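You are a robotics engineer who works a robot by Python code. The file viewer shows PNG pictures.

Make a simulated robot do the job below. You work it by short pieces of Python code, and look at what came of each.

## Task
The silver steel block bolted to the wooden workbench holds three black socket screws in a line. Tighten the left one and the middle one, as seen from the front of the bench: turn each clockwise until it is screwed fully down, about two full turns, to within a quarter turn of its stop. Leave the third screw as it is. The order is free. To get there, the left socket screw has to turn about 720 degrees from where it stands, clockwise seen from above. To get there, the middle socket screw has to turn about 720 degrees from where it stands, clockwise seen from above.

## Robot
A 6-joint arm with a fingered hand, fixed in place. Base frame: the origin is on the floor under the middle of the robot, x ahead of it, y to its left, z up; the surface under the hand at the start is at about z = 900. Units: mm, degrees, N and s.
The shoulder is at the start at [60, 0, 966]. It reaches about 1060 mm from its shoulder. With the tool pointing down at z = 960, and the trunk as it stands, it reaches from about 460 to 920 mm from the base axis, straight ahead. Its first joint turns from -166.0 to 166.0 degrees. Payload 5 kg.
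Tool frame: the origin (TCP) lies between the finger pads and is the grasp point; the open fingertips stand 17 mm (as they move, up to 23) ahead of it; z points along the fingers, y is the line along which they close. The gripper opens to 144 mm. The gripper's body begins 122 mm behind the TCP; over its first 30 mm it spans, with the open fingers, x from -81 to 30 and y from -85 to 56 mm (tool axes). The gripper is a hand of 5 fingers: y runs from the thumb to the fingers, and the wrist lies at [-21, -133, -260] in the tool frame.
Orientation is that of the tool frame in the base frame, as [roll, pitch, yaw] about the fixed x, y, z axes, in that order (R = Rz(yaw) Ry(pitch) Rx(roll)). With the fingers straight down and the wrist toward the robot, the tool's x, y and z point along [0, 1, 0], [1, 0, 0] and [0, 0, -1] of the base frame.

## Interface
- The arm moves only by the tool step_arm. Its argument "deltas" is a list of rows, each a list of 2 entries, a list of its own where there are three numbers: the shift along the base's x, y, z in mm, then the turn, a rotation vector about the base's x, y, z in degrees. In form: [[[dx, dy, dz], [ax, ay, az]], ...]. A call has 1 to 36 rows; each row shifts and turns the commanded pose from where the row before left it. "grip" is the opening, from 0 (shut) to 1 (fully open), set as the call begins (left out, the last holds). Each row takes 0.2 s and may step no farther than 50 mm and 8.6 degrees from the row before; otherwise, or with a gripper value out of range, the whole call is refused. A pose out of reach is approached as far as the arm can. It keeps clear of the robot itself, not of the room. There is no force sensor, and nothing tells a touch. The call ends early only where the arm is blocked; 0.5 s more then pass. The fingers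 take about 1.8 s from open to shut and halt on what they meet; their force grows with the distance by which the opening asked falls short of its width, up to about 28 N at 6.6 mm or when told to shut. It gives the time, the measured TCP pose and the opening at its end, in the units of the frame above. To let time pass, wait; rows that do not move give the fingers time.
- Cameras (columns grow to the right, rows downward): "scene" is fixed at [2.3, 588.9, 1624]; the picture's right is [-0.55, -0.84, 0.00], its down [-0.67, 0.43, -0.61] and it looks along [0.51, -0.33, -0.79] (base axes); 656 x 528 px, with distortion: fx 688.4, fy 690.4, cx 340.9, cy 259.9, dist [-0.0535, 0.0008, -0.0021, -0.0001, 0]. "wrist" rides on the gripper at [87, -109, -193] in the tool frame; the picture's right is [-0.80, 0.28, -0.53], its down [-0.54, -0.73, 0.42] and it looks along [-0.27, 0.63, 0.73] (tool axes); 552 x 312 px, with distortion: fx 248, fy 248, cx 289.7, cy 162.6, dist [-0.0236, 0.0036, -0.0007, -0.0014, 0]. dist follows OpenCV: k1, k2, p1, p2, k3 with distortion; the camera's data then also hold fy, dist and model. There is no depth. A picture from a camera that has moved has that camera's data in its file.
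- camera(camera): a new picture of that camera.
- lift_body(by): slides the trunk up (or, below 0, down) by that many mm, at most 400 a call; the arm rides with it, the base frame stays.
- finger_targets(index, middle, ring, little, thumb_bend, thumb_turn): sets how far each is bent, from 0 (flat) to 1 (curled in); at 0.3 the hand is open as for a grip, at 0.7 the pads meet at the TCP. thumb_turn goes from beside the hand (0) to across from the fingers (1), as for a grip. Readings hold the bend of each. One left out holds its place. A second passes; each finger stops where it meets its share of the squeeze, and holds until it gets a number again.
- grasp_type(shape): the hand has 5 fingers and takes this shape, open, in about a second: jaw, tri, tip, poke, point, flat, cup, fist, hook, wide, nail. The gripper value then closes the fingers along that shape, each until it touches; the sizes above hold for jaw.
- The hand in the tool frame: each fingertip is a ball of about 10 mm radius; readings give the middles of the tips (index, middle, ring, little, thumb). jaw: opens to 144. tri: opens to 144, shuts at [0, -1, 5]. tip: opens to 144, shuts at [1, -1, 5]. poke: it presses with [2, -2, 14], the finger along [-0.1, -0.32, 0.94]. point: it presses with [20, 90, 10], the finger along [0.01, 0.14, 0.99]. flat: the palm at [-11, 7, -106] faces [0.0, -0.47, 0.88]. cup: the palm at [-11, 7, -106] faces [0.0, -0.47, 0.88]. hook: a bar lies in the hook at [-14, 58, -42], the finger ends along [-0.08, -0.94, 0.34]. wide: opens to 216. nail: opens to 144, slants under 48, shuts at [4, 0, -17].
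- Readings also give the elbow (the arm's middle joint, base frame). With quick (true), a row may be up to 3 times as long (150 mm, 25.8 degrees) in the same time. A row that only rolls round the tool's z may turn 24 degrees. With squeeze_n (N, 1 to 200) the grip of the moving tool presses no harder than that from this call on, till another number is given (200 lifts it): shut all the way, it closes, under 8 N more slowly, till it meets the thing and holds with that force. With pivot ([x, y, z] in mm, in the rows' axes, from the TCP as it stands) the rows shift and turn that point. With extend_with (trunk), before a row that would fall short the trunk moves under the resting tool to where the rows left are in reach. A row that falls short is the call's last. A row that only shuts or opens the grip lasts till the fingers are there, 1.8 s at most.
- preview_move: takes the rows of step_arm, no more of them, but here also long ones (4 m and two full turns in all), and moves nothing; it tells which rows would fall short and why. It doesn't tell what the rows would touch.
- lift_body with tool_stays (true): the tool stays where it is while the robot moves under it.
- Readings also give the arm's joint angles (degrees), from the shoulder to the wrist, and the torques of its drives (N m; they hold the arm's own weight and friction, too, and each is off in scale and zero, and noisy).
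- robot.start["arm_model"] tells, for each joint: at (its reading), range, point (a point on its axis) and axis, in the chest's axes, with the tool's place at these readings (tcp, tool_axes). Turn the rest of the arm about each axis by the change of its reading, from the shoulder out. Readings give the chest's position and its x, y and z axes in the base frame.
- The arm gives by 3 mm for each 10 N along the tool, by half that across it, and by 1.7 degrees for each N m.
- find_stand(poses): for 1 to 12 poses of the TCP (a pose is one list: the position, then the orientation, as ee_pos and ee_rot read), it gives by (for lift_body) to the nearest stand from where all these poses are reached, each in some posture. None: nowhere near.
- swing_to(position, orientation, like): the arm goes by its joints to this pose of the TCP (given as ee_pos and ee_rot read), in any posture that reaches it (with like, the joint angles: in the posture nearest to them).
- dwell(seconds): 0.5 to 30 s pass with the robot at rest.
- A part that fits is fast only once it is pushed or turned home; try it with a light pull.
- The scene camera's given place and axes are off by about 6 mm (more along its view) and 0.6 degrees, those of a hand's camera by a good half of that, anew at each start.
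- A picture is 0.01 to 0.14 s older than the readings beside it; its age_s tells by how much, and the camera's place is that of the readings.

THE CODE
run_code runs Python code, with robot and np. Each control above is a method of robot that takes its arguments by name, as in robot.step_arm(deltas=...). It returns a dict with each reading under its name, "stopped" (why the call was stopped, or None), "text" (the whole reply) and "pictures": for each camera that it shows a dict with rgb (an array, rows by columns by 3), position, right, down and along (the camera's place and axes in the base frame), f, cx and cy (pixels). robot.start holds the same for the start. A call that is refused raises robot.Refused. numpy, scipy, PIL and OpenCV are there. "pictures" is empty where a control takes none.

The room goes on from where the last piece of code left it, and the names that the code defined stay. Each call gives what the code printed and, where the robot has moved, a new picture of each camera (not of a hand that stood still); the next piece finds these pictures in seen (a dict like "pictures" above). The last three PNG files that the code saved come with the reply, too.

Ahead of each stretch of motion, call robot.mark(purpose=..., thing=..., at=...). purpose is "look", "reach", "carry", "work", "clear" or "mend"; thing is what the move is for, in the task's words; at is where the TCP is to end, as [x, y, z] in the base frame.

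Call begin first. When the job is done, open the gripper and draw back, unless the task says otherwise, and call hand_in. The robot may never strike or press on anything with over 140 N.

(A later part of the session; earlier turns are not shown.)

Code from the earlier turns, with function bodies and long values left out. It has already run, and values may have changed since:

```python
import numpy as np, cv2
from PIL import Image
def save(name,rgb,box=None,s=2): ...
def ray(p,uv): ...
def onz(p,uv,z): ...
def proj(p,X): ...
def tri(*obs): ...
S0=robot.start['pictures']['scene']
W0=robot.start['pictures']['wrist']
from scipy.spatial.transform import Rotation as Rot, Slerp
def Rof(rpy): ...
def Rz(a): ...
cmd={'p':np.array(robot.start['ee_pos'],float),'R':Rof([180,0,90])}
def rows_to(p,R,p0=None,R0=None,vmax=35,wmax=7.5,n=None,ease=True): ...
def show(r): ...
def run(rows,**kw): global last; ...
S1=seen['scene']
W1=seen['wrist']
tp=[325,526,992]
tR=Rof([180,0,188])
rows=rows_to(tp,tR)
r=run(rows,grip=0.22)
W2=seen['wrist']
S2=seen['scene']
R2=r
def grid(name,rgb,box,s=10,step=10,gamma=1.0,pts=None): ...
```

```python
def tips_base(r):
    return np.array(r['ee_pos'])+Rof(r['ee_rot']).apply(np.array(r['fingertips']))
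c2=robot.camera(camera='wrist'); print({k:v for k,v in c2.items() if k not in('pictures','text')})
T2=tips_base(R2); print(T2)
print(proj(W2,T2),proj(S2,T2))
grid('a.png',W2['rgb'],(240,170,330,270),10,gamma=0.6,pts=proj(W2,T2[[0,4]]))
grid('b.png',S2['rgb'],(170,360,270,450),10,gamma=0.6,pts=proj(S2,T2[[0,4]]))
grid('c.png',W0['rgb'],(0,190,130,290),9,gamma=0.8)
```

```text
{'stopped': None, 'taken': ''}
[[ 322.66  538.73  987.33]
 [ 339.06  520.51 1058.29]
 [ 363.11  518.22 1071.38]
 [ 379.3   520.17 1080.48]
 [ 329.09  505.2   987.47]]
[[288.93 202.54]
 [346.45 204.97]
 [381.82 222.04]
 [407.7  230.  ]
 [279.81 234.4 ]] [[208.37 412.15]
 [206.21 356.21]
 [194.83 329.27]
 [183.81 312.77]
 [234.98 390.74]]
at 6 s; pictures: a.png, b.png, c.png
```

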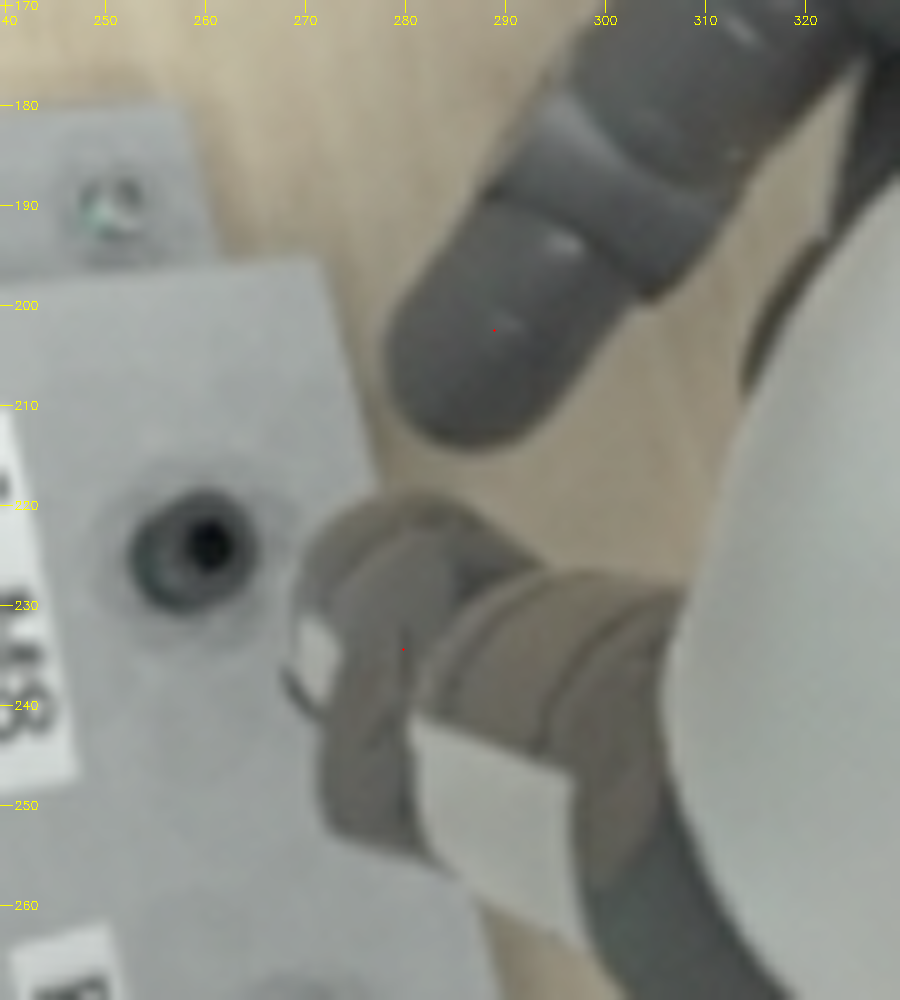

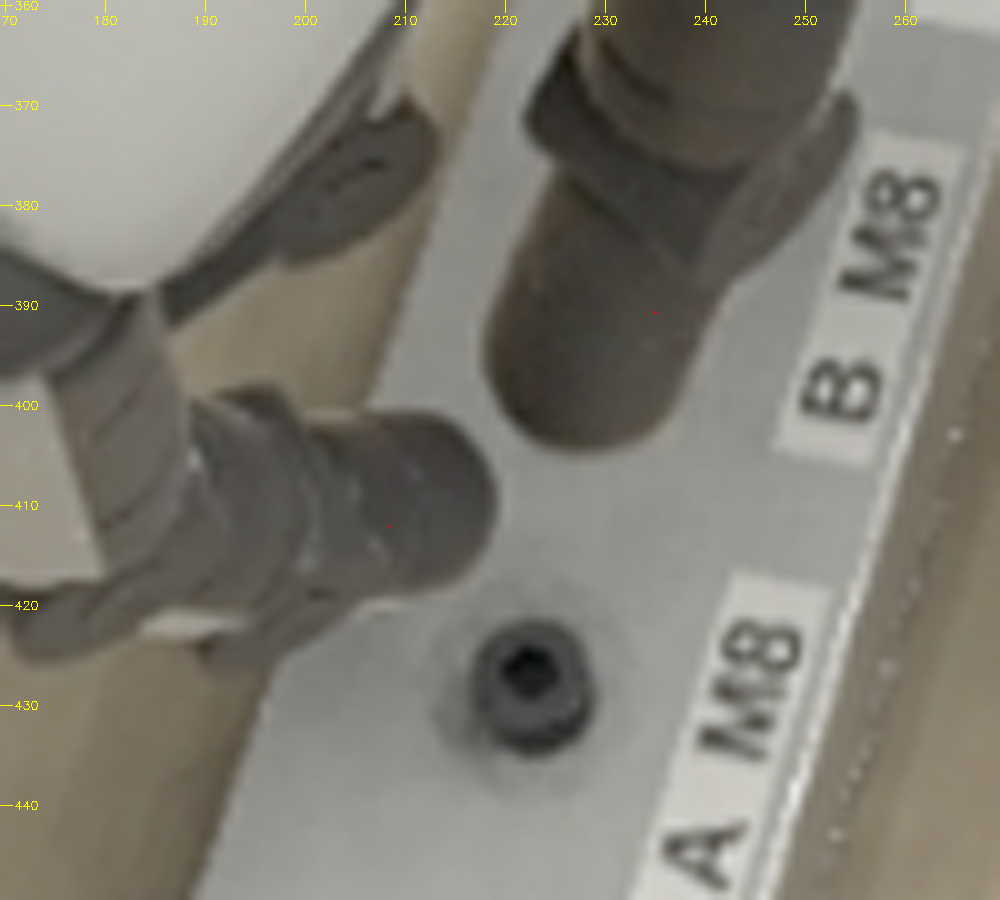

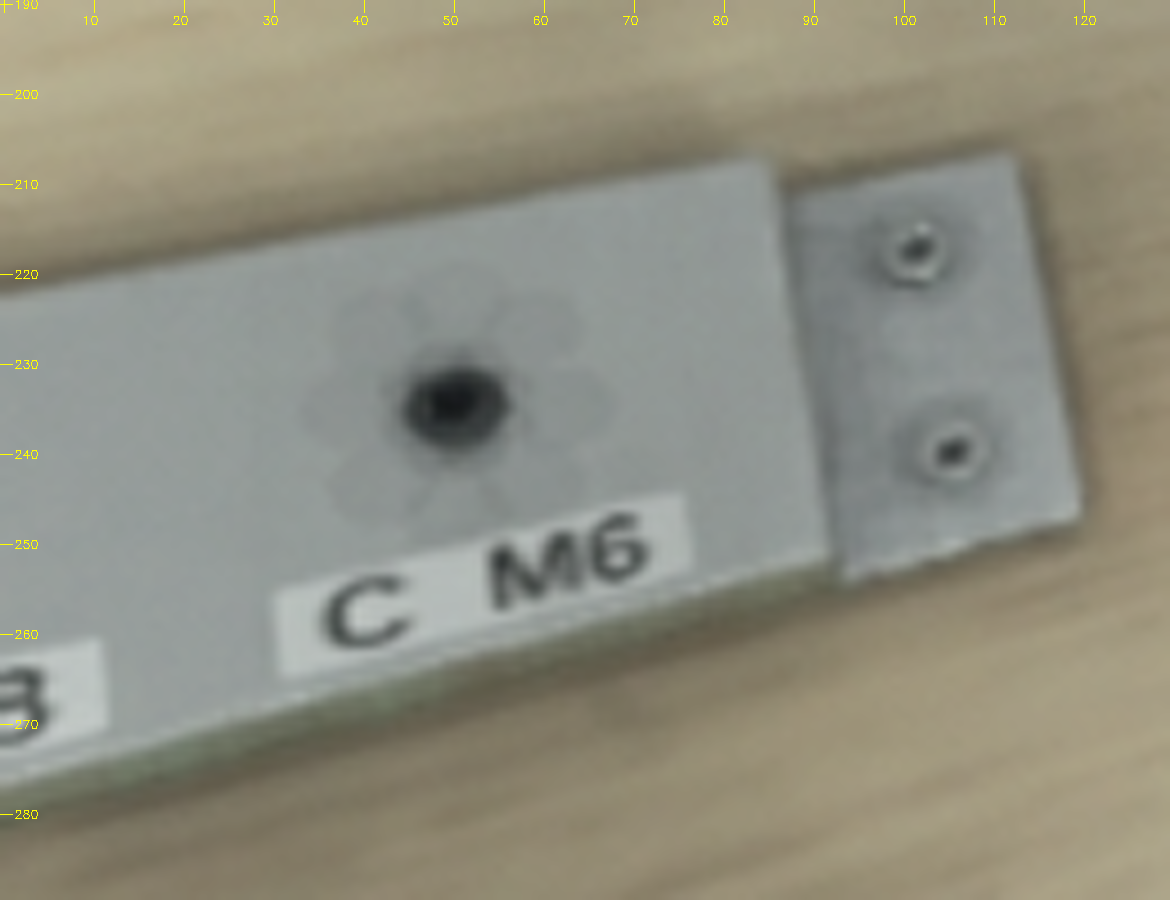

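```python
pv=robot.preview_move(deltas=[[[0,0,0],[0,0,0]]]); print(pv)
c=robot.camera(camera='scene'); print(c['text'])
S2b=c['pictures']['scene']; W2b=c2['pictures']['wrist']
grid('a.png',W2b['rgb'],(240,170,330,270),8,gamma=0.6)
grid('b.png',S2b['rgb'],(110,260,290,450),6,gamma=0.6)
```

```text
{'stopped': None, 'text': 'every row is in reach\nfingertips at the last pose, as now bent (base frame): [[320.0, 539.0, 988.0], [337.0, 521.0, 1060.0], [360.0, 520.0, 1072.0], [377.0, 521.0, 1081.0], [326.0, 507.0, 989.0]]', 'every row is in reach': '', 'fingertips at the last pose, as now bent (base frame)': [[320.0, 539.0, 988.0], [337.0, 521.0, 1060.0], [360.0, 520.0, 1072.0], [377.0, 521.0, 1081.0], [326.0, 507.0, 989.0]], 'pictures': {}}
taken
at 6 s; pictures: scene, wrist, a.png, b.png
```

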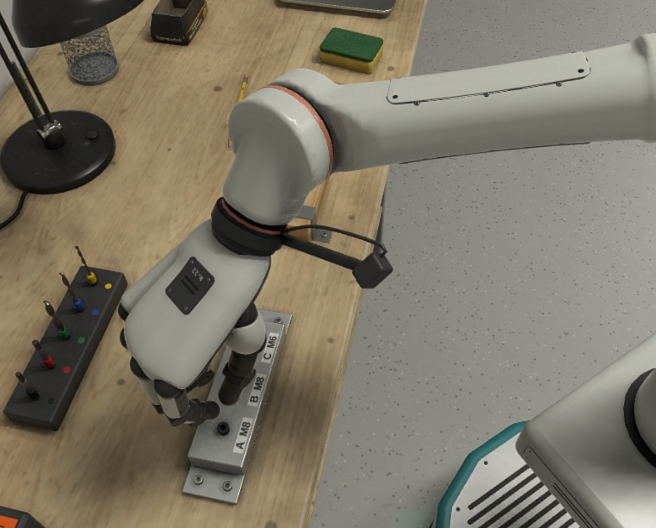

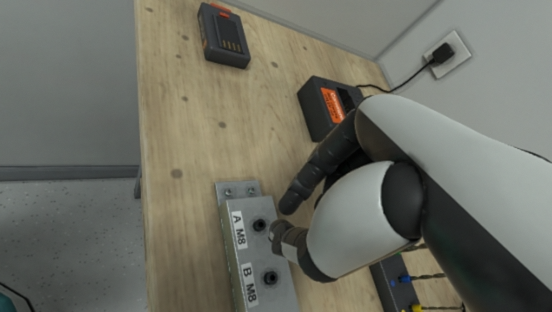

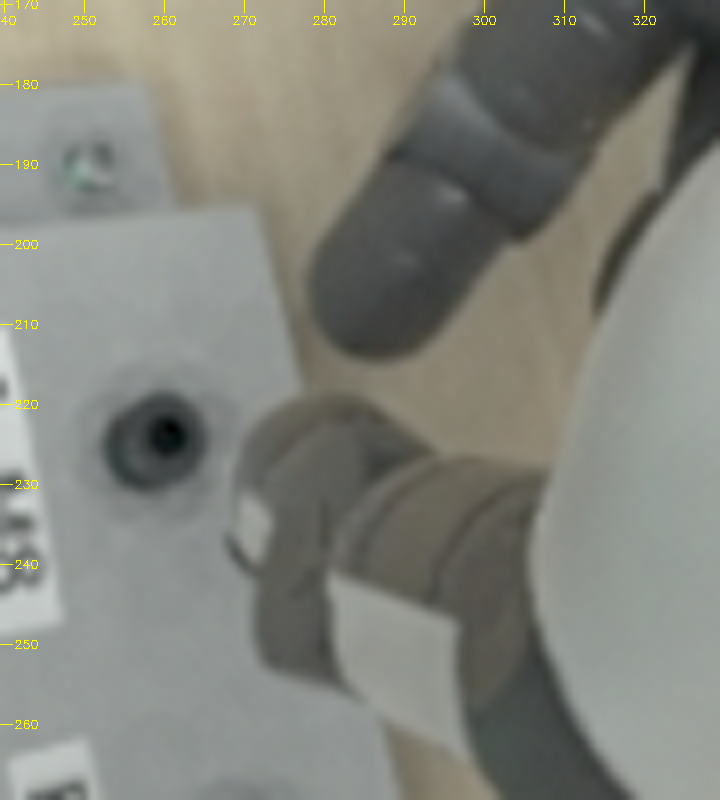

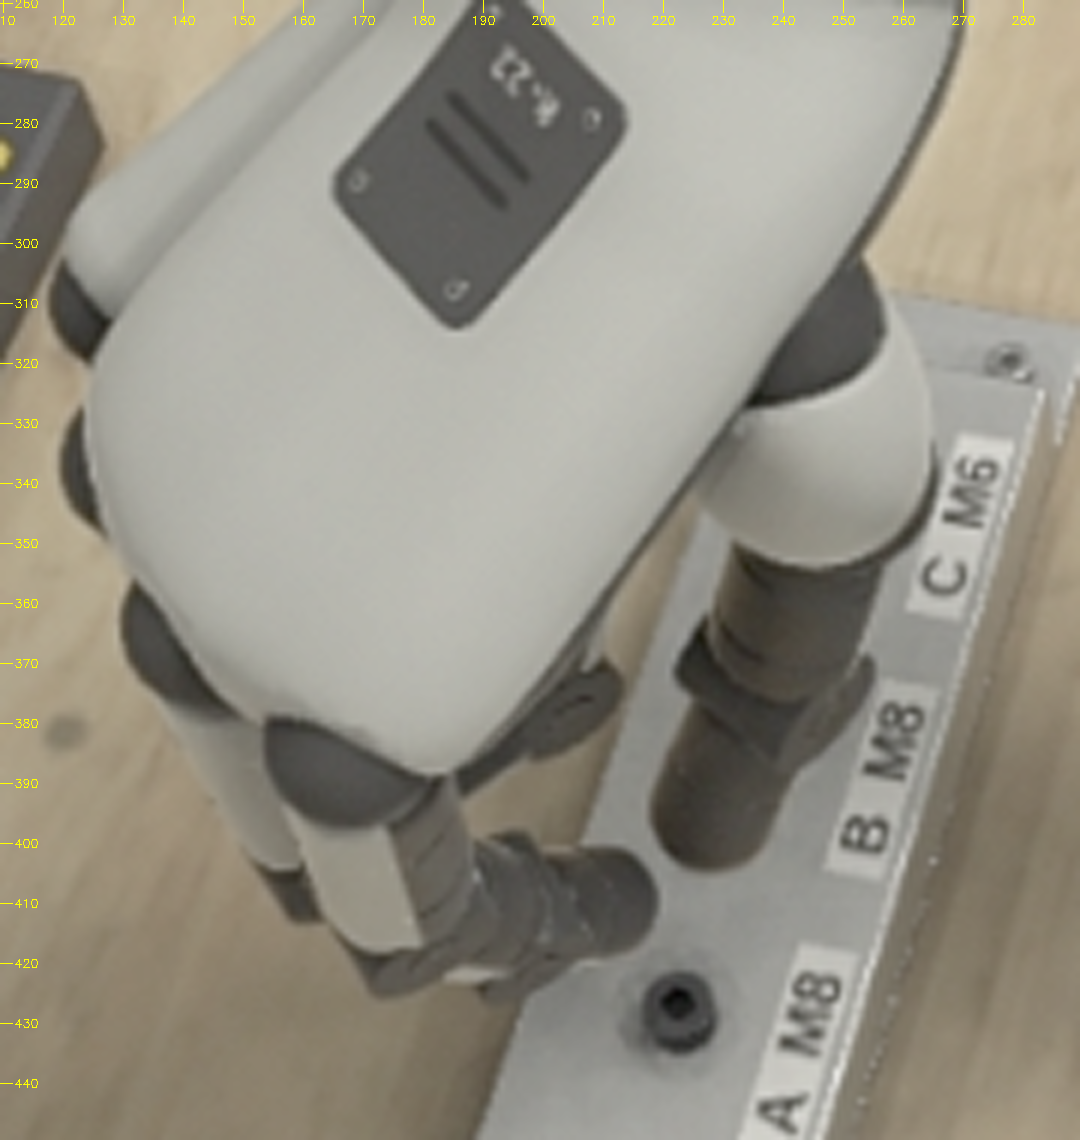

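```python
from scipy.optimize import least_squares
def cv(x0,y0,s,d): return {k:(x0+v[0]/s-.5,y0+v[1]/s-.5) for k,v in d.items()}
obs={}
obs['W2']=cv(200,170,8,dict(A=(486,437),B=(580,862),tBL=(574,206),tFL=(210,243),fBL=(466,84),fFL=(116,101),
  aFL=(251,332),aBL=(328,326),aBR=(383,624),aFR=(305,638),bFL=(326,759),bBL=(406,738),bBR=(470,1074),bFR=(390,1104)))
obs['S']=cv(175,295,6,dict(A=(288,794),B=(378,521),C=(460,260),tBL=(79,964),tFL=(402,1033),tBR=(375,126),tFR=(656,177),fBL=(46,1180),fFL=(372,1249),fBR=(428,70),fFR=(703,119),
  oBL=(140,1103),oFL=(314,1141),oBR=(470,127),oFR=(617,152),aFL=(405,951),aBL=(346,939),aBR=(412,733),aFR=(468,743),bFL=(490,669),bBL=(434,657),bBR=(493,469),bFR=(547,478),
  cFL=(569,410),cBL=(515,400),cBR=(571,224),cFR=(623,232)))
obs['W1']=cv(125,165,7,dict(A=(551,319),B=(839,477),C=(1101,613),tBL=(443,94),tFL=(238,393),fBL=(262,58),fFL=(39,343),oBL=(297,148),oFL=(183,303),
  aFL=(335,418),aBL=(376,359),aBR=(595,480),aFR=(562,536),bFL=(646,577),bBL=(678,519),bBR=(875,628),bFR=(848,682),cFL=(926,716),cBL=(949,660)))
obs['W0']=cv(0,190,9,dict(C=(454,402),tBR=(772,155),tFR=(832,556),fBR=(1016,151),fFR=(1084,518),oBR=(917,248),oFR=(953,451),cBL=(272,592),cFL=(281,680),cBR=(683,492),cFR=(694,570),bBR=(101,638),bFR=(110,724)))
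views={'S':S0,'W0':W0,'W1':W1,'W2':W2}
reads={'W0':robot.start,'W1':dict(ee_pos=[363.5,482.8,1030.7],ee_rot=[-179.9,-0.2,134.8]),'W2':R2}
zg={'A':932,'B':932,'C':935}
def camR(p): 
    M=np.array([p['right'],p['down'],p['along']],float).T
    u,_,vt=np.linalg.svd(M); return u@vt
def adj(p,dp,dr):   # dp, dr in base axes
    R=Rot.from_rotvec(dr,degrees=True).as_matrix()@camR(p)
    q=dict(p); q['position']=np.array(p['position'],float)+dp; q['right'],q['down'],q['along']=R.T; return q
def wcam(p,rd,m,e=np.zeros(6)):
    Rt=Rof(rd['ee_rot']); arm=np.array(p['position'])-np.array(rd['ee_pos'])
    return adj(p,Rt.apply(m[:3])+e[:3]+np.cross(np.radians(e[3:]),arm),Rt.apply(m[3:])+e[3:])
planes={'top':['aFL','aBL','aBR','aFR','bFL','bBL','bBR','bFR','cFL','cBL','cBR','cFR','tBL','tFL','tBR','tFR'],'fl':['fBL','fFL','fBR','fFR'],'bo':['oBL','oFL','oBR','oFR'],'AB':['A','B']}
def BA(extra=None,sp=0.8,sr=0.12,x0=None):
    names=sorted({k for o in obs.values() for k in o}); wv=[v for v in views if v!='S']
    X0=[]
    for k in names:
        v=[v for v in views if k in obs[v]][0]
        X0.append(onz(views[v],obs[v][k],900 if k[0] in 'fok' else 925))
    x=np.r_[np.zeros(12+6*len(wv)),np.ravel(X0)]
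    def unpack(x):
        cams={'S':adj(views['S'],x[:3],x[3:6])}
        for i,v in enumerate(wv): cams[v]=wcam(views[v],reads[v],x[6:12],x[12+6*i:18+6*i])
        return cams,dict(zip(names,x[12+6*len(wv):].reshape(-1,3)))
    def f(x):
        cams,P=unpack(x); res=[x[:2]/4,x[2:3]/6,x[3:6]/0.45,x[6:9]/2.5,x[9:12]/0.3]
        for i in range(len(wv)): res+= [x[12+6*i:15+6*i]/sp,x[15+6*i:18+6*i]/sr]
        for v in views:
            ks=list(obs[v]); res.append((proj(cams[v],np.array([P[k] for k in ks]))-np.array([obs[v][k] for k in ks])).ravel()/0.35)
        for g in planes.values():
            z=np.array([P[k][2] for k in g if k in P]); res.append((z-z.mean())/0.15)
        if extra: res.append(extra(cams,P,x))
        return np.concatenate(res)
    s=least_squares(f,x,loss='soft_l1',f_scale=2)
    cams,P=unpack(s.x); C=np.linalg.inv(s.jac.T@s.jac); sd=np.sqrt(np.diag(C))
    print('cost',s.cost,'n',len(s.fun),'scene',s.x[:6],'mount',s.x[6:12],'+-',sd[6:12])
    for i,v in enumerate(wv): print(v,s.x[12+6*i:18+6*i])
    SD=dict(zip(names,sd[12+6*len(wv):].reshape(-1,3)))
    for k in ('A','B','C','tBL','tFL','tBR','tFR','fBL'): print(k,P[k],SD[k])
    return cams,P,s.x
cams,P,xs=BA()
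print(np.linalg.norm(P['A']-P['B']),np.linalg.norm(P['tBL']-P['tFL']),np.linalg.norm(P['tBL']-P['tBR']))
S2c=dict(cams['S'])
def totool(X,rd): return Rof(rd['ee_rot']).inv().apply(X-np.array(rd['ee_pos']))
for nm,a,b in (('index',(210.3,409.7),(286.7,205.8)),('thumb',(227.7,395),(279.5,230))):
    X,e=tri((cams['S'],a),(cams['W2'],b)); print(nm,X,e,totool(X,R2))
print(proj(cams['W2'],T2[[0,4]]),proj(cams['S'],T2[[0,4]]))
```

```text
cost 18.625462352647823 n 202 scene [-1.27 -2.08  0.47  0.01 -0.13 -0.38] mount [-0.72  0.53  0.1  -0.06 -0.16  0.08] +- [1.41 1.32 2.39 0.2  0.21 0.23]
W0 [ 0.37  0.03 -0.33 -0.03 -0.03  0.  ]
W1 [-0.6  -0.28  0.3  -0.01  0.03 -0.04]
W2 [ 0.26  0.34  0.03  0.01 -0.01  0.02]
A [322.65 525.97 942.  ] [1.18 1.44 3.46]
B [361.57 487.05 942.01] [1.24 1.27 3.46]
C [400.04 448.39 945.25] [1.28 1.19 3.44]
tBL [319.09 570.73 932.02] [1.28 1.7  3.45]
tFL [277.62 529.   931.99] [1.1  1.44 3.45]
tBR [444.99 444.11 932.  ] [1.49 1.3  3.45]
tFR [403.3  403.34 932.01] [1.25 1.1  3.45]
fBL [298.24 592.53 906.78] [1.32 1.85 3.62]
55.03960282482563 58.83548142957817 178.5629197957263
index [322.11 532.15 992.15] [np.float64(0.09667025734971756), np.float64(0.09667025734970452)] [ 3.77  9.06 -1.83]
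thumb [328.52 509.48 988.26] [np.float64(0.23911165984359892), np.float64(0.23911165984349947)] [  0.57 -14.29   2.02]
[[287.09 202.52]
 [277.82 234.51]] [[204.85 414.61]
 [231.4  393.02]]
at 6 s; pictures: none, as the robot has not moved
```

```python
cmd['p']=cmd['p']+np.array([-0.7,-1.3,-0.7])
tp=[322.5,526,956]; tR=Rof([180,0,236])
robot.mark(purpose='reach',thing='left socket screw',at=tp)
rows=rows_to(tp,tR,wmax=8)
r=run(rows,grip=0.33); print(r['text'])
R3=r
W3=robot.camera(camera='wrist')['pictures']['wrist']; S3=robot.camera(camera='scene')['pictures']['scene']
T3=tips_base(R3); W3c=wcam(W3,R3,xs[6:12])
pp=lambda c:[(*q,(0,255,0)) for q in proj(c,np.array([P[k] for k in P]))]
grid('a.png',W3['rgb'],(230,160,350,280),9,gamma=0.6,pts=list(proj(W3c,T3[[0,4]]))+pp(W3c))
grid('b.png',S3['rgb'],(170,370,280,480),9,gamma=0.6,pts=list(proj(cams['S'],T3[[0,4]]))+pp(cams['S']))
```

```text
{'t': 8.2, 'stopped': None, 'ee_pos': [322.0, 526.9, 956.7], 'ee_rot': [179.9, 0.1, -124.0], 'grip_width': 46.9, 'joint angles': [-50.5, 27.0, 0.0, 74.9, 6.1, 100.7, -132.7], 'joint torques': [0.29, -30.3, -1.96, -15.69, 2.62, 1.18, 0.14]}
cmd [322.5 526.  956. ] [ 180.    0. -124.]
t: 8.2
ee_pos: [322.0, 526.9, 956.7]
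ee_rot: [179.9, 0.1, -124.0]
grip_width: 46.9
shape: tip
bend: [0.56, 0.93, 0.95, 0.96, 0.57, 1.0]
fingertips: [[1.3, 34.5, 6.3], [-12.0, -5.3, -66.9], [-35.5, -10.2, -78.6], [-51.5, -10.5, -88.8], [-0.6, -35.6, 3.6]]
joint angles: [-50.5, 27.0, 0.0, 74.9, 6.1, 100.7, -132.7]
joint torques: [0.29, -30.3, -1.96, -15.69, 2.62, 1.18, 0.14]
elbow: [184.9, 154.7, 1263.0]
joints allow a turn about the tool's z of: [220.0, -30.0]
trunk travel left (down, up): [-375.0, 215.0]
chest position: [-0.1, 2.0, 966.0]
chest axes: [[1.0, 0.0, -0.0006], [0.0, 1.0, -0.0019], [0.0006, 0.0019, 1.0]]
at 8 s; pictures: scene, wrist, a.png, b.png
```

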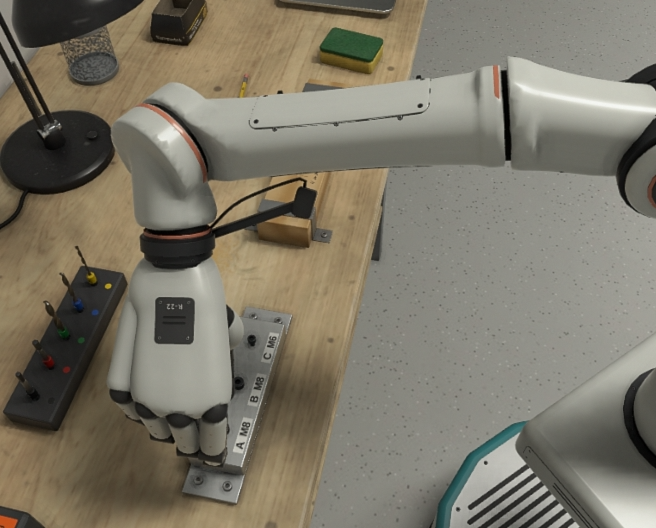

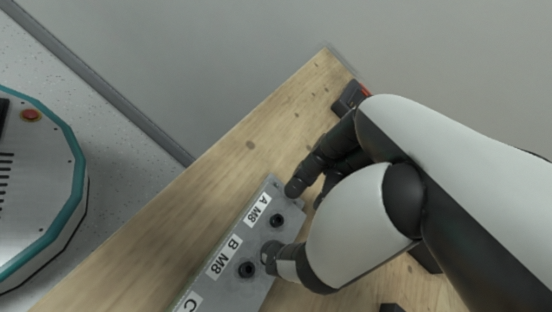

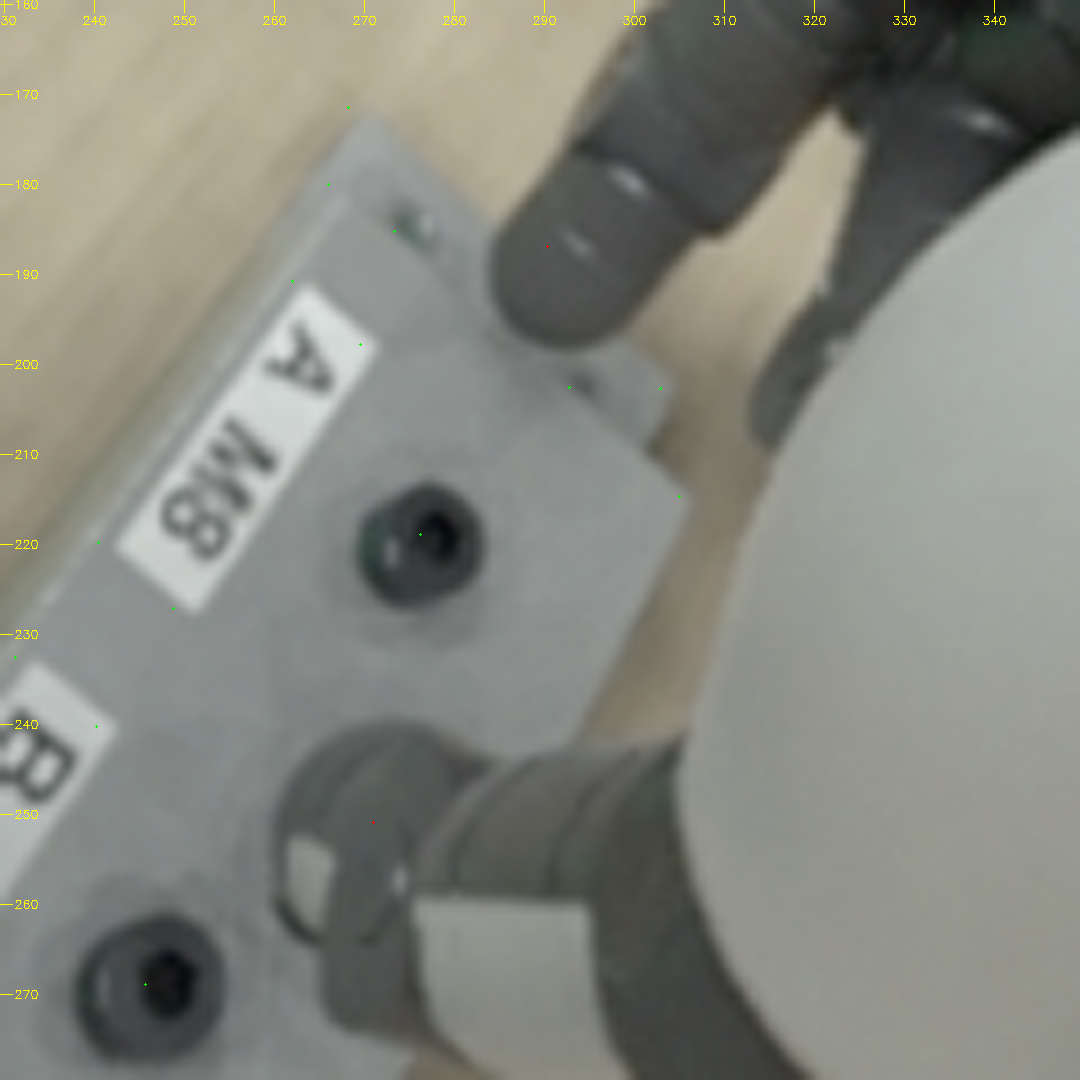

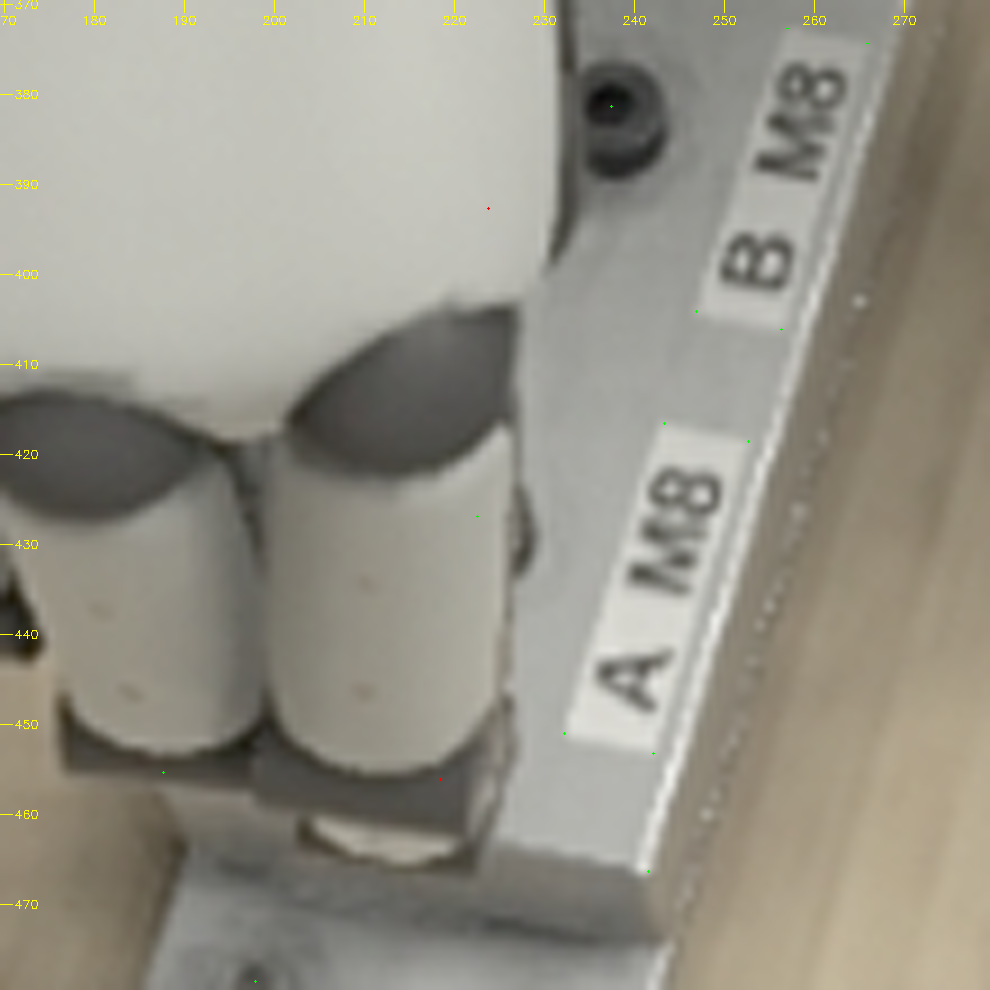

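```python
obs['W3']=cv(230,160,9,dict(A=(438,537),B=(169,984),tBL=(690,503),fFL=(368,112),fBL=(676,388),aFL=(309,282),aBL=(381,347),aBR=(194,613),aFR=(116,545),bFL=(37,659),bBL=(120,727)))
views['W3']=W3; reads['W3']=R3
cams,P,xs=BA()
print('A in tool',totool(P['A'],R3))
grid('a.png',W3['rgb'],(165,225,275,312),10,gamma=0.7,pts=pp(cams['W3']))
# top-down mosaics on the bench plane for more features
def ortho(p,z,x0=150,x1=850,y0=100,y1=900,res=1.0):
    xx,yy=np.meshgrid(np.arange(x0,x1,res),np.arange(y1,y0,-res))
    X=np.c_[xx.ravel(),yy.ravel(),np.full(xx.size,z)]
    Xc=(X-p['position'])@np.array([p['right'],p['down'],p['along']]).T
    a=Xc[:,0]/Xc[:,2];b=Xc[:,1]/Xc[:,2];r2=a*a+b*b;k1,k2,p1,p2,k3=p['dist']
    g=1+k1*r2+k2*r2*r2
    u=(a*g+2*p1*a*b+p2*(r2+2*a*a))*p['f']+p['cx']; v=(b*g+p1*(r2+2*b*b)+2*p2*a*b)*p['fy']+p['cy']
    u[(Xc[:,2]<=0)|(r2>3)]=-100
    return cv2.remap(np.asarray(p['rgb']),u.reshape(xx.shape).astype(np.float32),v.reshape(xx.shape).astype(np.float32),cv2.INTER_CUBIC)
ims=[ortho(cams[v],901,100,800,200,900,1.4) for v in ('S','W0','W1','W2','W3')]
Image.fromarray(np.vstack([np.hstack(ims[:3]),np.hstack(ims[3:]+[ims[0]*0])])).save('b.png')
```

```text
cost 23.695397862046065 n 230 scene [-2.75 -1.3   0.88  0.01 -0.15 -0.27] mount [ 0.14  0.74  0.17 -0.05 -0.13 -0.05] +- [1.11 1.11 2.38 0.19 0.18 0.22]
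W0 [ 0.18 -0.01 -0.41 -0.03 -0.02  0.01]
W1 [-0.7  -0.25  0.32 -0.    0.04 -0.05]
W2 [ 0.7   1.03  0.15  0.03 -0.01  0.  ]
W3 [-0.08 -0.6  -0.07 -0.01 -0.01  0.04]
A [322.   527.15 941.38] [0.79 0.91 3.02]
B [361.06 488.28 941.4 ] [0.74 0.79 3.02]
C [399.72 449.59 944.54] [0.79 0.78 3.06]
tBL [318.49 571.92 931.23] [0.9  1.1  3.02]
tFL [276.89 530.15 931.24] [0.84 0.92 3.02]
tBR [444.75 445.4  931.25] [0.92 0.89 3.02]
tFR [403.09 404.47 931.26] [0.78 0.76 3.02]
fBL [297.31 593.8  906.32] [0.97 1.21 3.15]
A in tool [-0.18  0.11 15.32]
at 8 s; pictures: a.png, b.png
```

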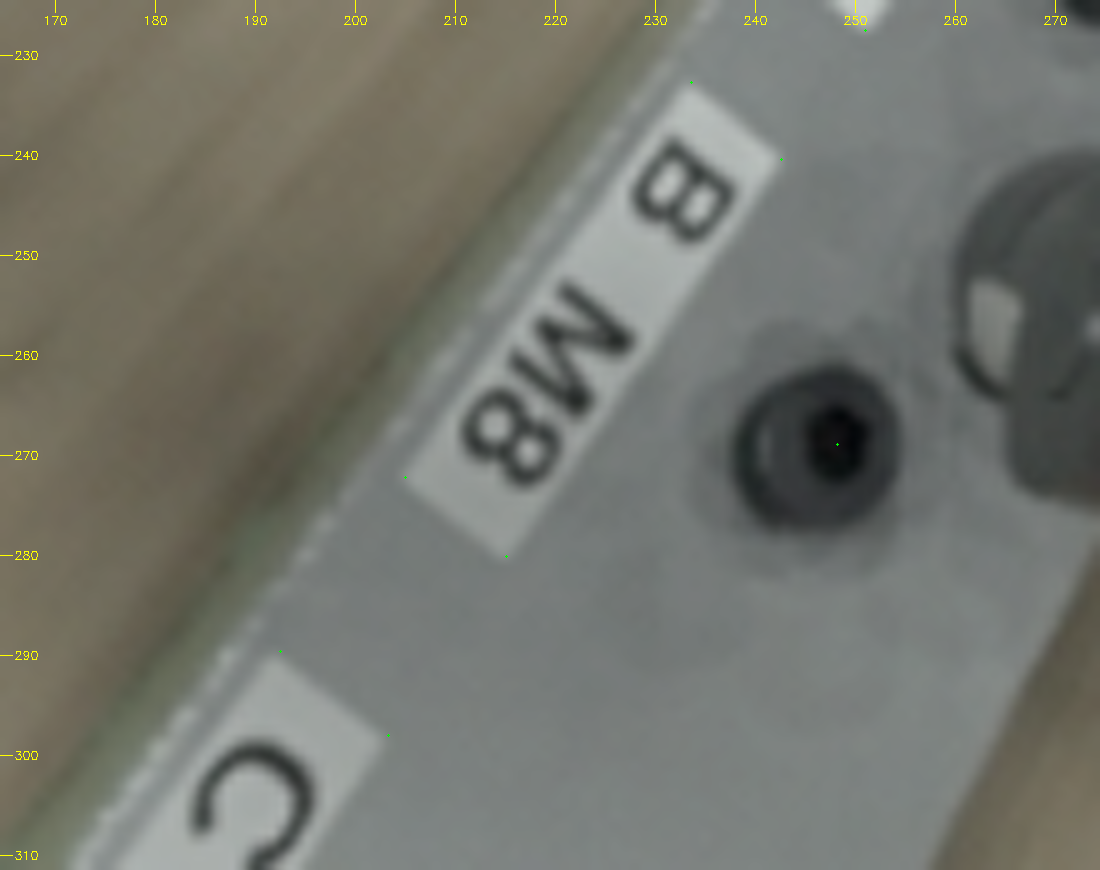

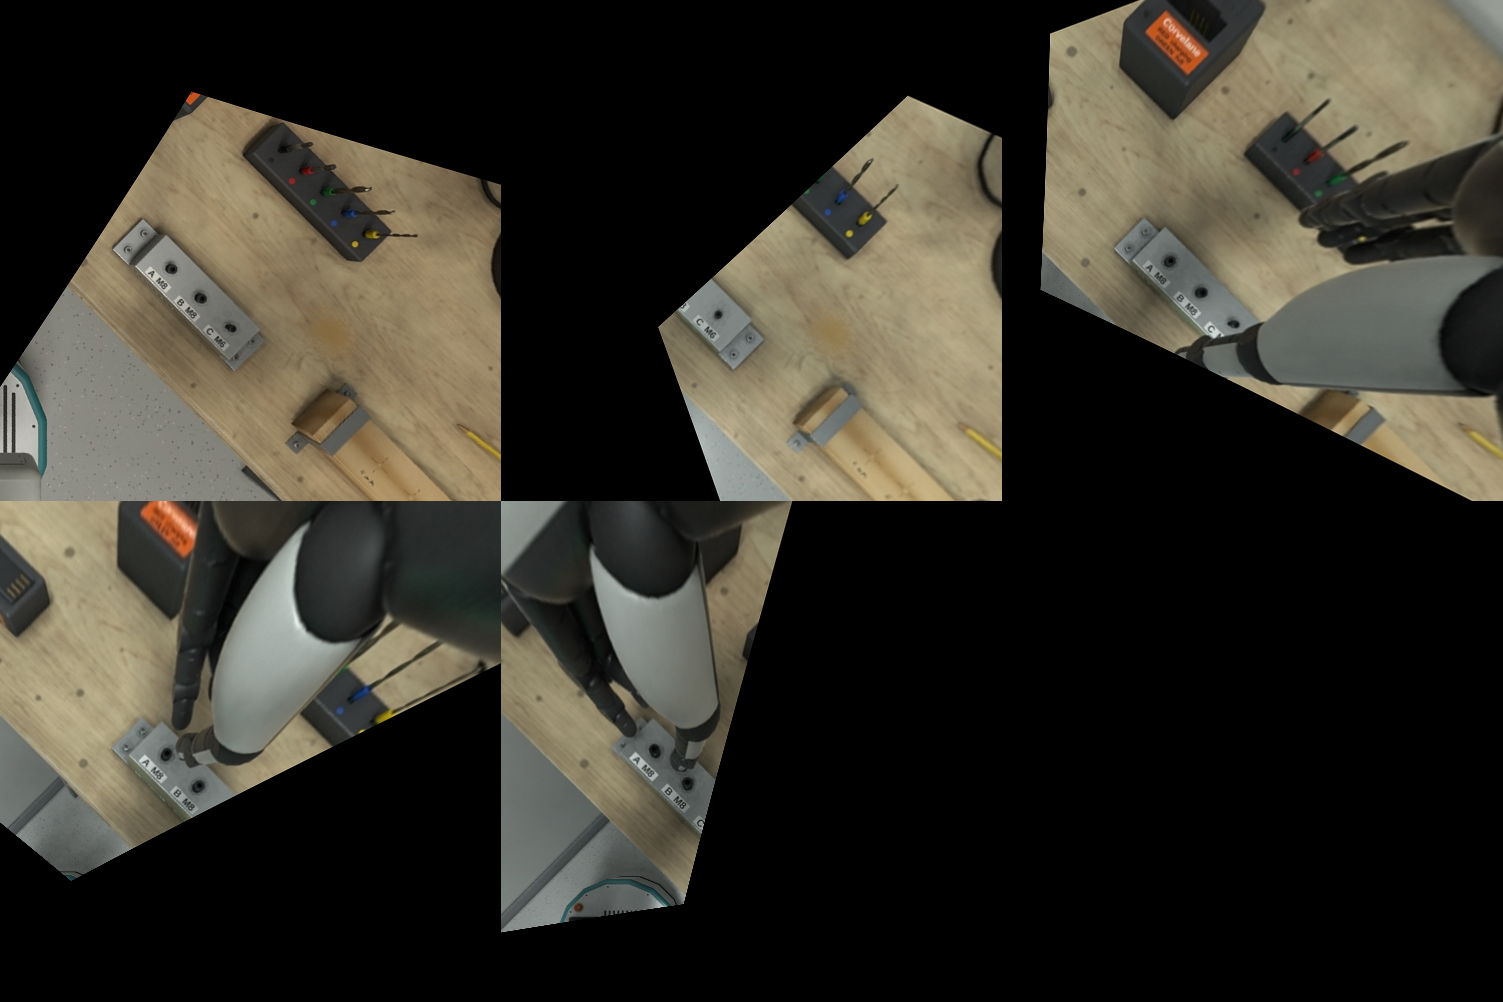

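```python
tp=[322.4,526.3,946.3]
robot.mark(purpose='reach',thing='left socket screw',at=tp)
r=run(rows_to(tp,cmd['R'],n=3),grip=0.28); print(r['fingertips'],r['bend'])
r=run([[[0,0,0],[0,0,0]]],grip=0.0); print(r['text'])
def snap(n=4,cam='wrist'):
    ps=[robot.camera(camera=cam)['pictures'][cam] for i in range(n)]
    p=dict(ps[-1]); p['rgb']=np.mean([np.asarray(q['rgb'],float) for q in ps],0); p['sd']=np.std([np.asarray(q['rgb'],float) for q in ps],0).mean(); return p
R4=r; W4=snap(); print(W4['sd'])
W4c=wcam(W4,R4,xs[6:12]); T4=tips_base(R4)
grid('a.png',W4['rgb'],(240,170,330,260),12,gamma=0.6,pts=list(proj(W4c,T4[[0,4]]))+pp(W4c))
```

```text
{'t': 9.3, 'stopped': None, 'ee_pos': [321.7, 526.7, 947.2], 'ee_rot': [179.9, 0.0, -124.1], 'grip_width': 40.9, 'joint angles': [-50.5, 27.2, 0.0, 75.8, 6.7, 99.5, -132.8], 'joint torques': [1.02, -28.23, -1.75, -15.82, 2.24, 1.15, 0.13]}
cmd [322.4 526.3 946.3] [ 180.    0. -124.]
[[-1.0, 30.0, 5.0], [-11.9, -6.1, -67.0], [-35.1, -9.8, -78.3], [-51.8, -12.0, -86.8], [0.6, -31.1, 3.9]] [0.58, 0.93, 0.95, 0.96, 0.59, 1.0]
{'t': 10.0, 'stopped': None, 'ee_pos': [322.2, 526.7, 947.5], 'ee_rot': [-180.0, 0.1, -124.1], 'grip_width': 28.5, 'joint angles': [-50.5, 27.2, 0.0, 75.7, 6.6, 99.5, -132.7], 'joint torques': [-0.09, -28.41, -1.84, -14.99, 2.3, 1.22, 0.09]}
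cmd [322.4 526.3 946.3] [ 180.    0. -124.]
t: 10.0
ee_pos: [322.2, 526.7, 947.5]
ee_rot: [-180.0, 0.1, -124.1]
grip_width: 28.5
shape: tip
bend: [0.61, 0.93, 0.95, 0.96, 0.63, 1.0]
fingertips: [[0.9, 24.6, 6.2], [-11.9, -6.1, -67.0], [-35.1, -9.8, -78.3], [-51.8, -12.0, -86.8], [0.1, -24.6, 5.1]]
joint angles: [-50.5, 27.2, 0.0, 75.7, 6.6, 99.5, -132.7]
joint torques: [-0.09, -28.41, -1.84, -14.99, 2.3, 1.22, 0.09]
elbow: [186.3, 152.9, 1262.8]
joints allow a turn about the tool's z of: [220.0, -30.0]
trunk travel left (down, up): [-375.0, 215.0]
chest position: [-0.2, 1.9, 966.0]
chest axes: [[1.0, 0.0, -0.0005], [0.0, 1.0, -0.0017], [0.0005, 0.0017, 1.0]]
1.21057369581932
at 10 s; pictures: scene, wrist, a.png
```

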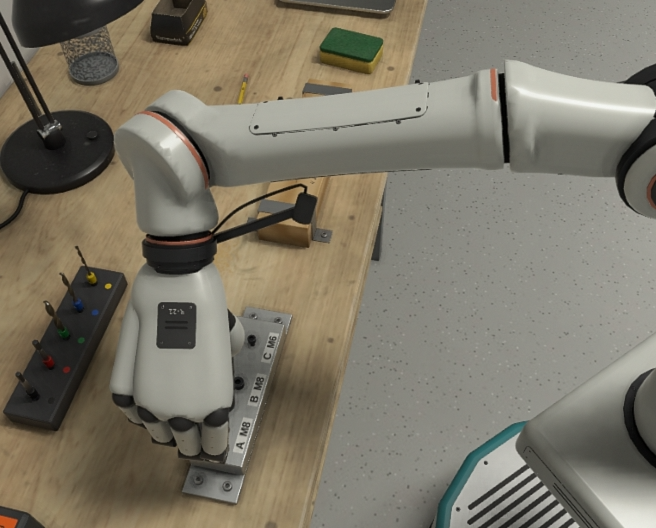

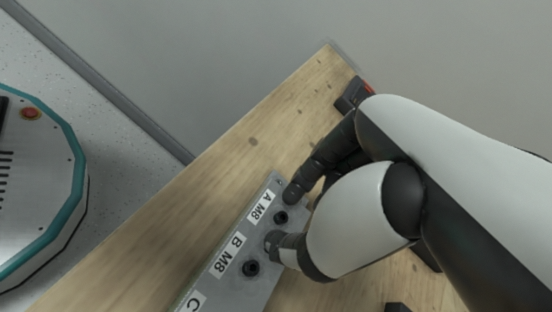

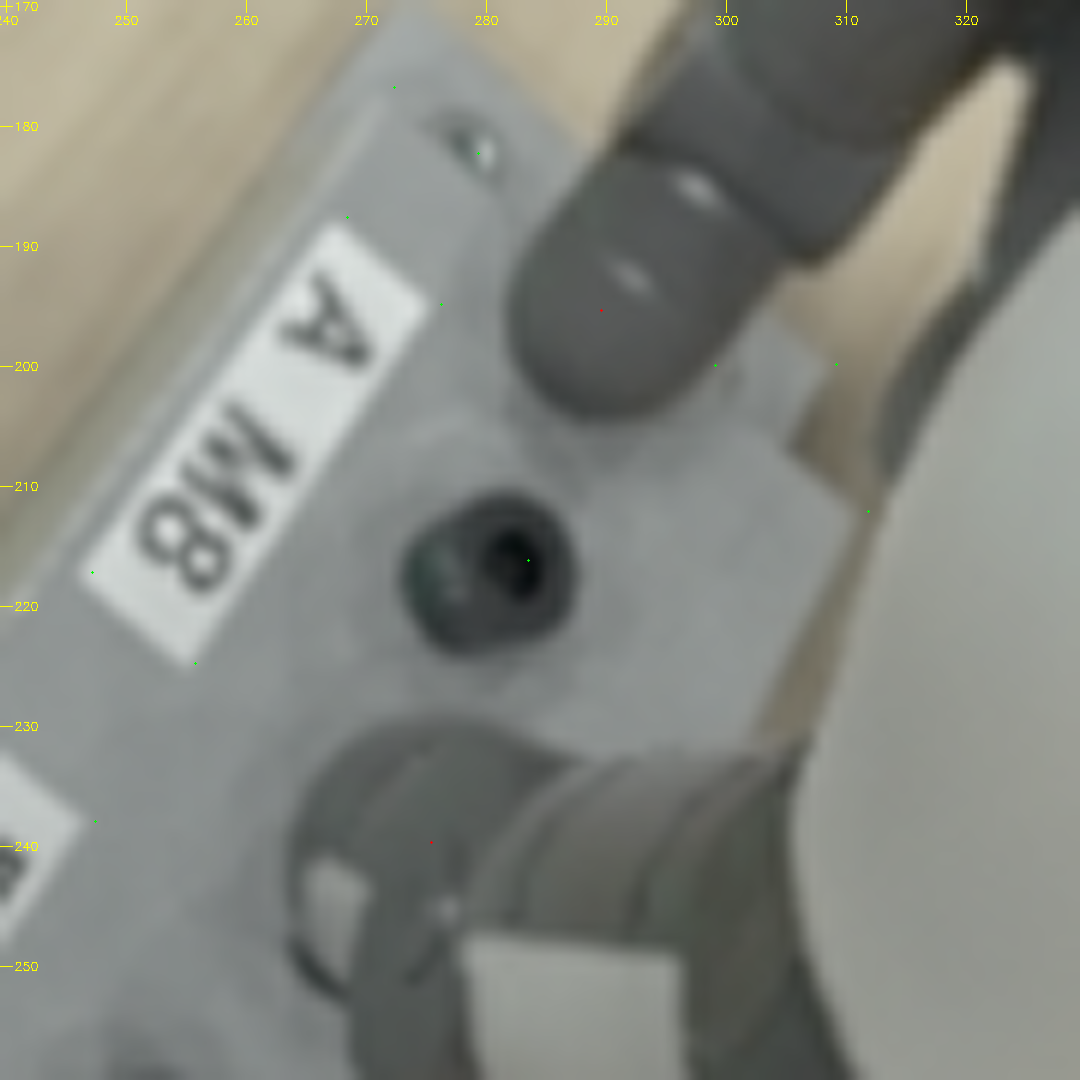

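```python
robot.mark(purpose='reach',thing='left socket screw',at=[322.4,526.3,947.8])
r=run([[[0,0,1.5],[0,0,0]],[[0,0,0],[0,0,0]],[[0,0,0],[0,0,0]]],grip=0.0); print(r['text'])
R4=r; W4=snap()
W4c=wcam(W4,R4,xs[6:12]); T4=tips_base(R4)
grid('a.png',W4['rgb'],(240,170,330,260),12,gamma=0.6,pts=list(proj(W4c,T4[[0,4]]))+pp(W4c))
```

```text
{'t': 11.1, 'stopped': None, 'ee_pos': [322.9, 526.0, 952.3], 'ee_rot': [179.9, 0.2, -124.1], 'grip_width': 8.1, 'joint angles': [-50.5, 27.0, 0.0, 75.5, 6.6, 99.9, -132.8], 'joint torques': [0.74, -23.0, -1.54, -11.1, 1.63, 0.92, 0.11]}
cmd [322.4 526.3 947.8] [ 180.    0. -124.]
t: 11.1
ee_pos: [322.9, 526.0, 952.3]
ee_rot: [179.9, 0.2, -124.1]
grip_width: 8.1
shape: tip
bend: [0.71, 0.95, 0.96, 0.97, 0.73, 1.0]
fingertips: [[2.7, 7.0, 2.7], [-12.1, -5.1, -71.1], [-34.2, -9.7, -81.1], [-50.8, -11.6, -90.4], [-1.2, -7.8, 1.4]]
joint angles: [-50.5, 27.0, 0.0, 75.5, 6.6, 99.9, -132.8]
joint torques: [0.74, -23.0, -1.54, -11.1, 1.63, 0.92, 0.11]
elbow: [182.1, 149.3, 1261.5]
joints allow a turn about the tool's z of: [220.0, -30.0]
trunk travel left (down, up): [-375.0, 215.0]
chest position: [-0.3, 1.7, 966.1]
chest axes: [[1.0, 0.0, -0.0004], [0.0, 1.0, -0.0015], [0.0004, 0.0015, 1.0]]
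at 11 s; pictures: scene, wrist, a.png
```

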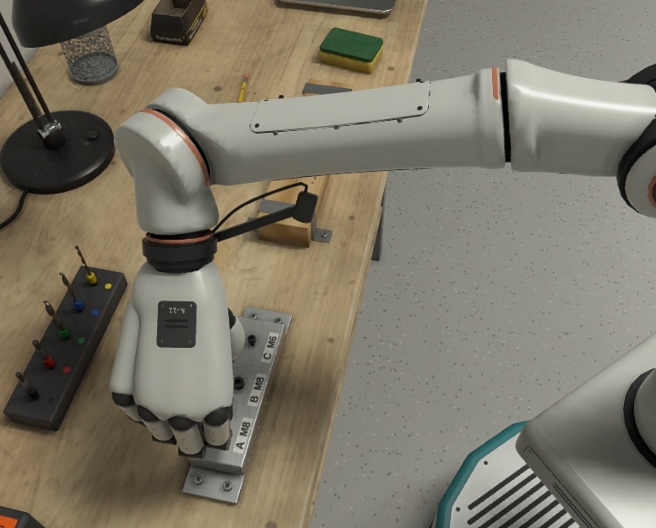

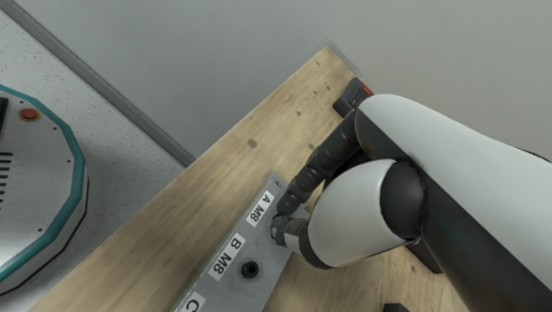

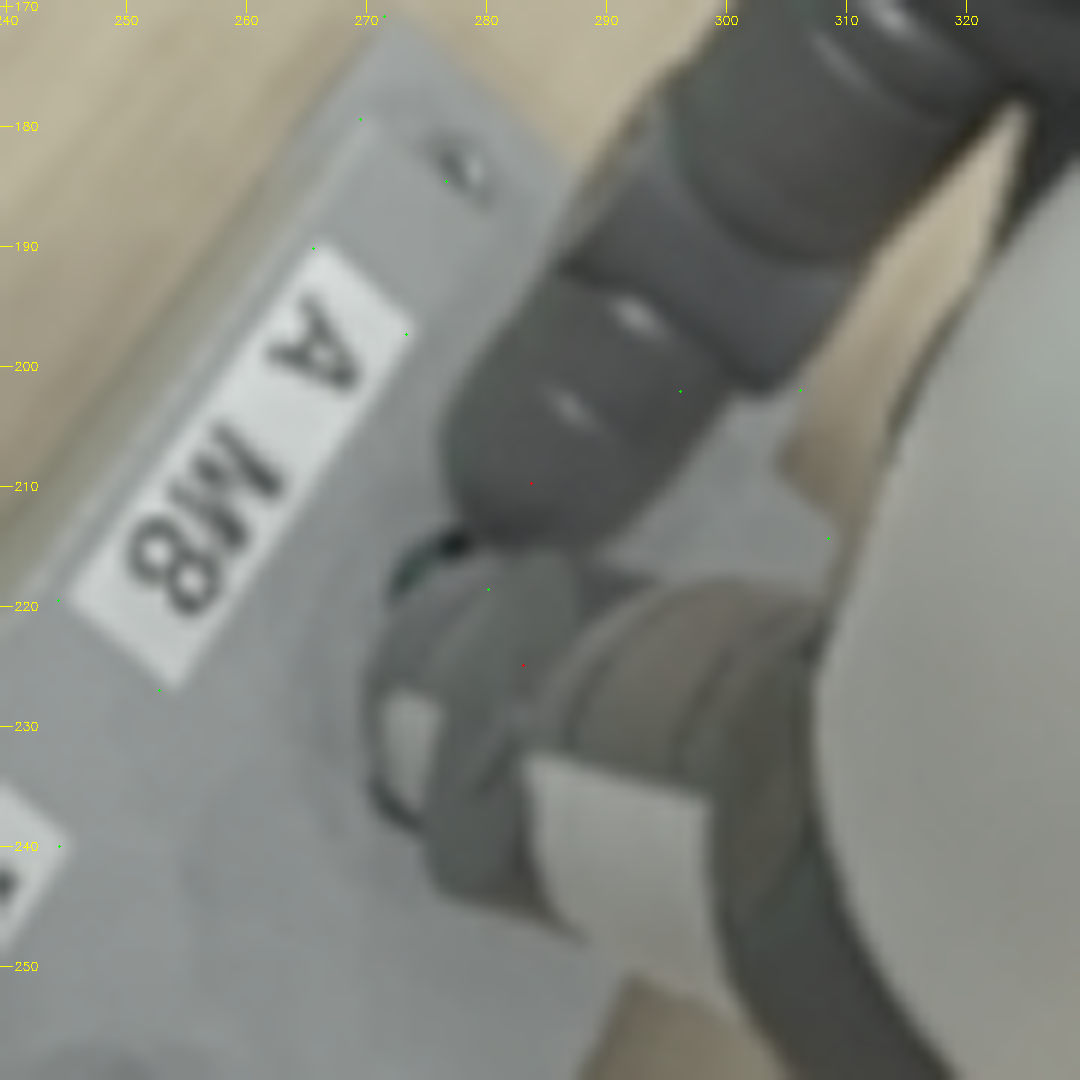

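```python
robot.mark(purpose='mend',thing='left socket screw',at=[322.4,526.3,947.3])
r=run([[[0,0,0],[0,0,0]],[[0,0,-0.5],[0,0,0]]],grip=0.16); print(r['text'])
R5=r; W5=snap()
def view(W,R,name='a.png',box=(250,180,320,255),s=14):
    Wc=wcam(W,R,xs[6:12]); T=tips_base(R); print('tips px',proj(Wc,T[[0,4]]).ravel(),'tips z',T[[0,4],2])
    return grid(name,W['rgb'],box,s,gamma=0.6,pts=list(proj(Wc,T[[0,4]]))+pp(Wc))
view(W5,R5);
```

```text
{'t': 12.2, 'stopped': None, 'ee_pos': [323.2, 527.0, 947.4], 'ee_rot': [179.9, 0.0, -124.1], 'grip_width': 24.7, 'joint angles': [-50.5, 27.1, 0.0, 75.8, 6.7, 99.6, -132.8], 'joint torques': [0.86, -30.37, -1.88, -15.64, 2.54, 1.27, 0.12]}
cmd [322.4 526.3 947.3] [ 180.    0. -124.]
t: 12.2
ee_pos: [323.2, 527.0, 947.4]
ee_rot: [179.9, 0.0, -124.1]
grip_width: 24.7
shape: tip
bend: [0.63, 0.93, 0.95, 0.96, 0.63, 1.0]
fingertips: [[1.2, 22.5, 5.7], [-12.0, -5.0, -66.8], [-35.8, -10.0, -78.8], [-52.2, -12.5, -88.4], [0.2, -23.3, 4.1]]
joint angles: [-50.5, 27.1, 0.0, 75.8, 6.7, 99.6, -132.8]
joint torques: [0.86, -30.37, -1.88, -15.64, 2.54, 1.27, 0.12]
elbow: [183.9, 149.1, 1264.8]
joints allow a turn about the tool's z of: [220.0, -30.0]
trunk travel left (down, up): [-375.0, 215.0]
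chest position: [-0.1, 2.0, 965.9]
chest axes: [[1.0, 0.0, -0.0006], [0.0, 1.0, -0.0019], [0.0006, 0.0019, 1.0]]
tips px [288.79 198.11 275.98 239.62] tips z [941.74 943.26]
at 12 s; pictures: scene, wrist, a.png
```

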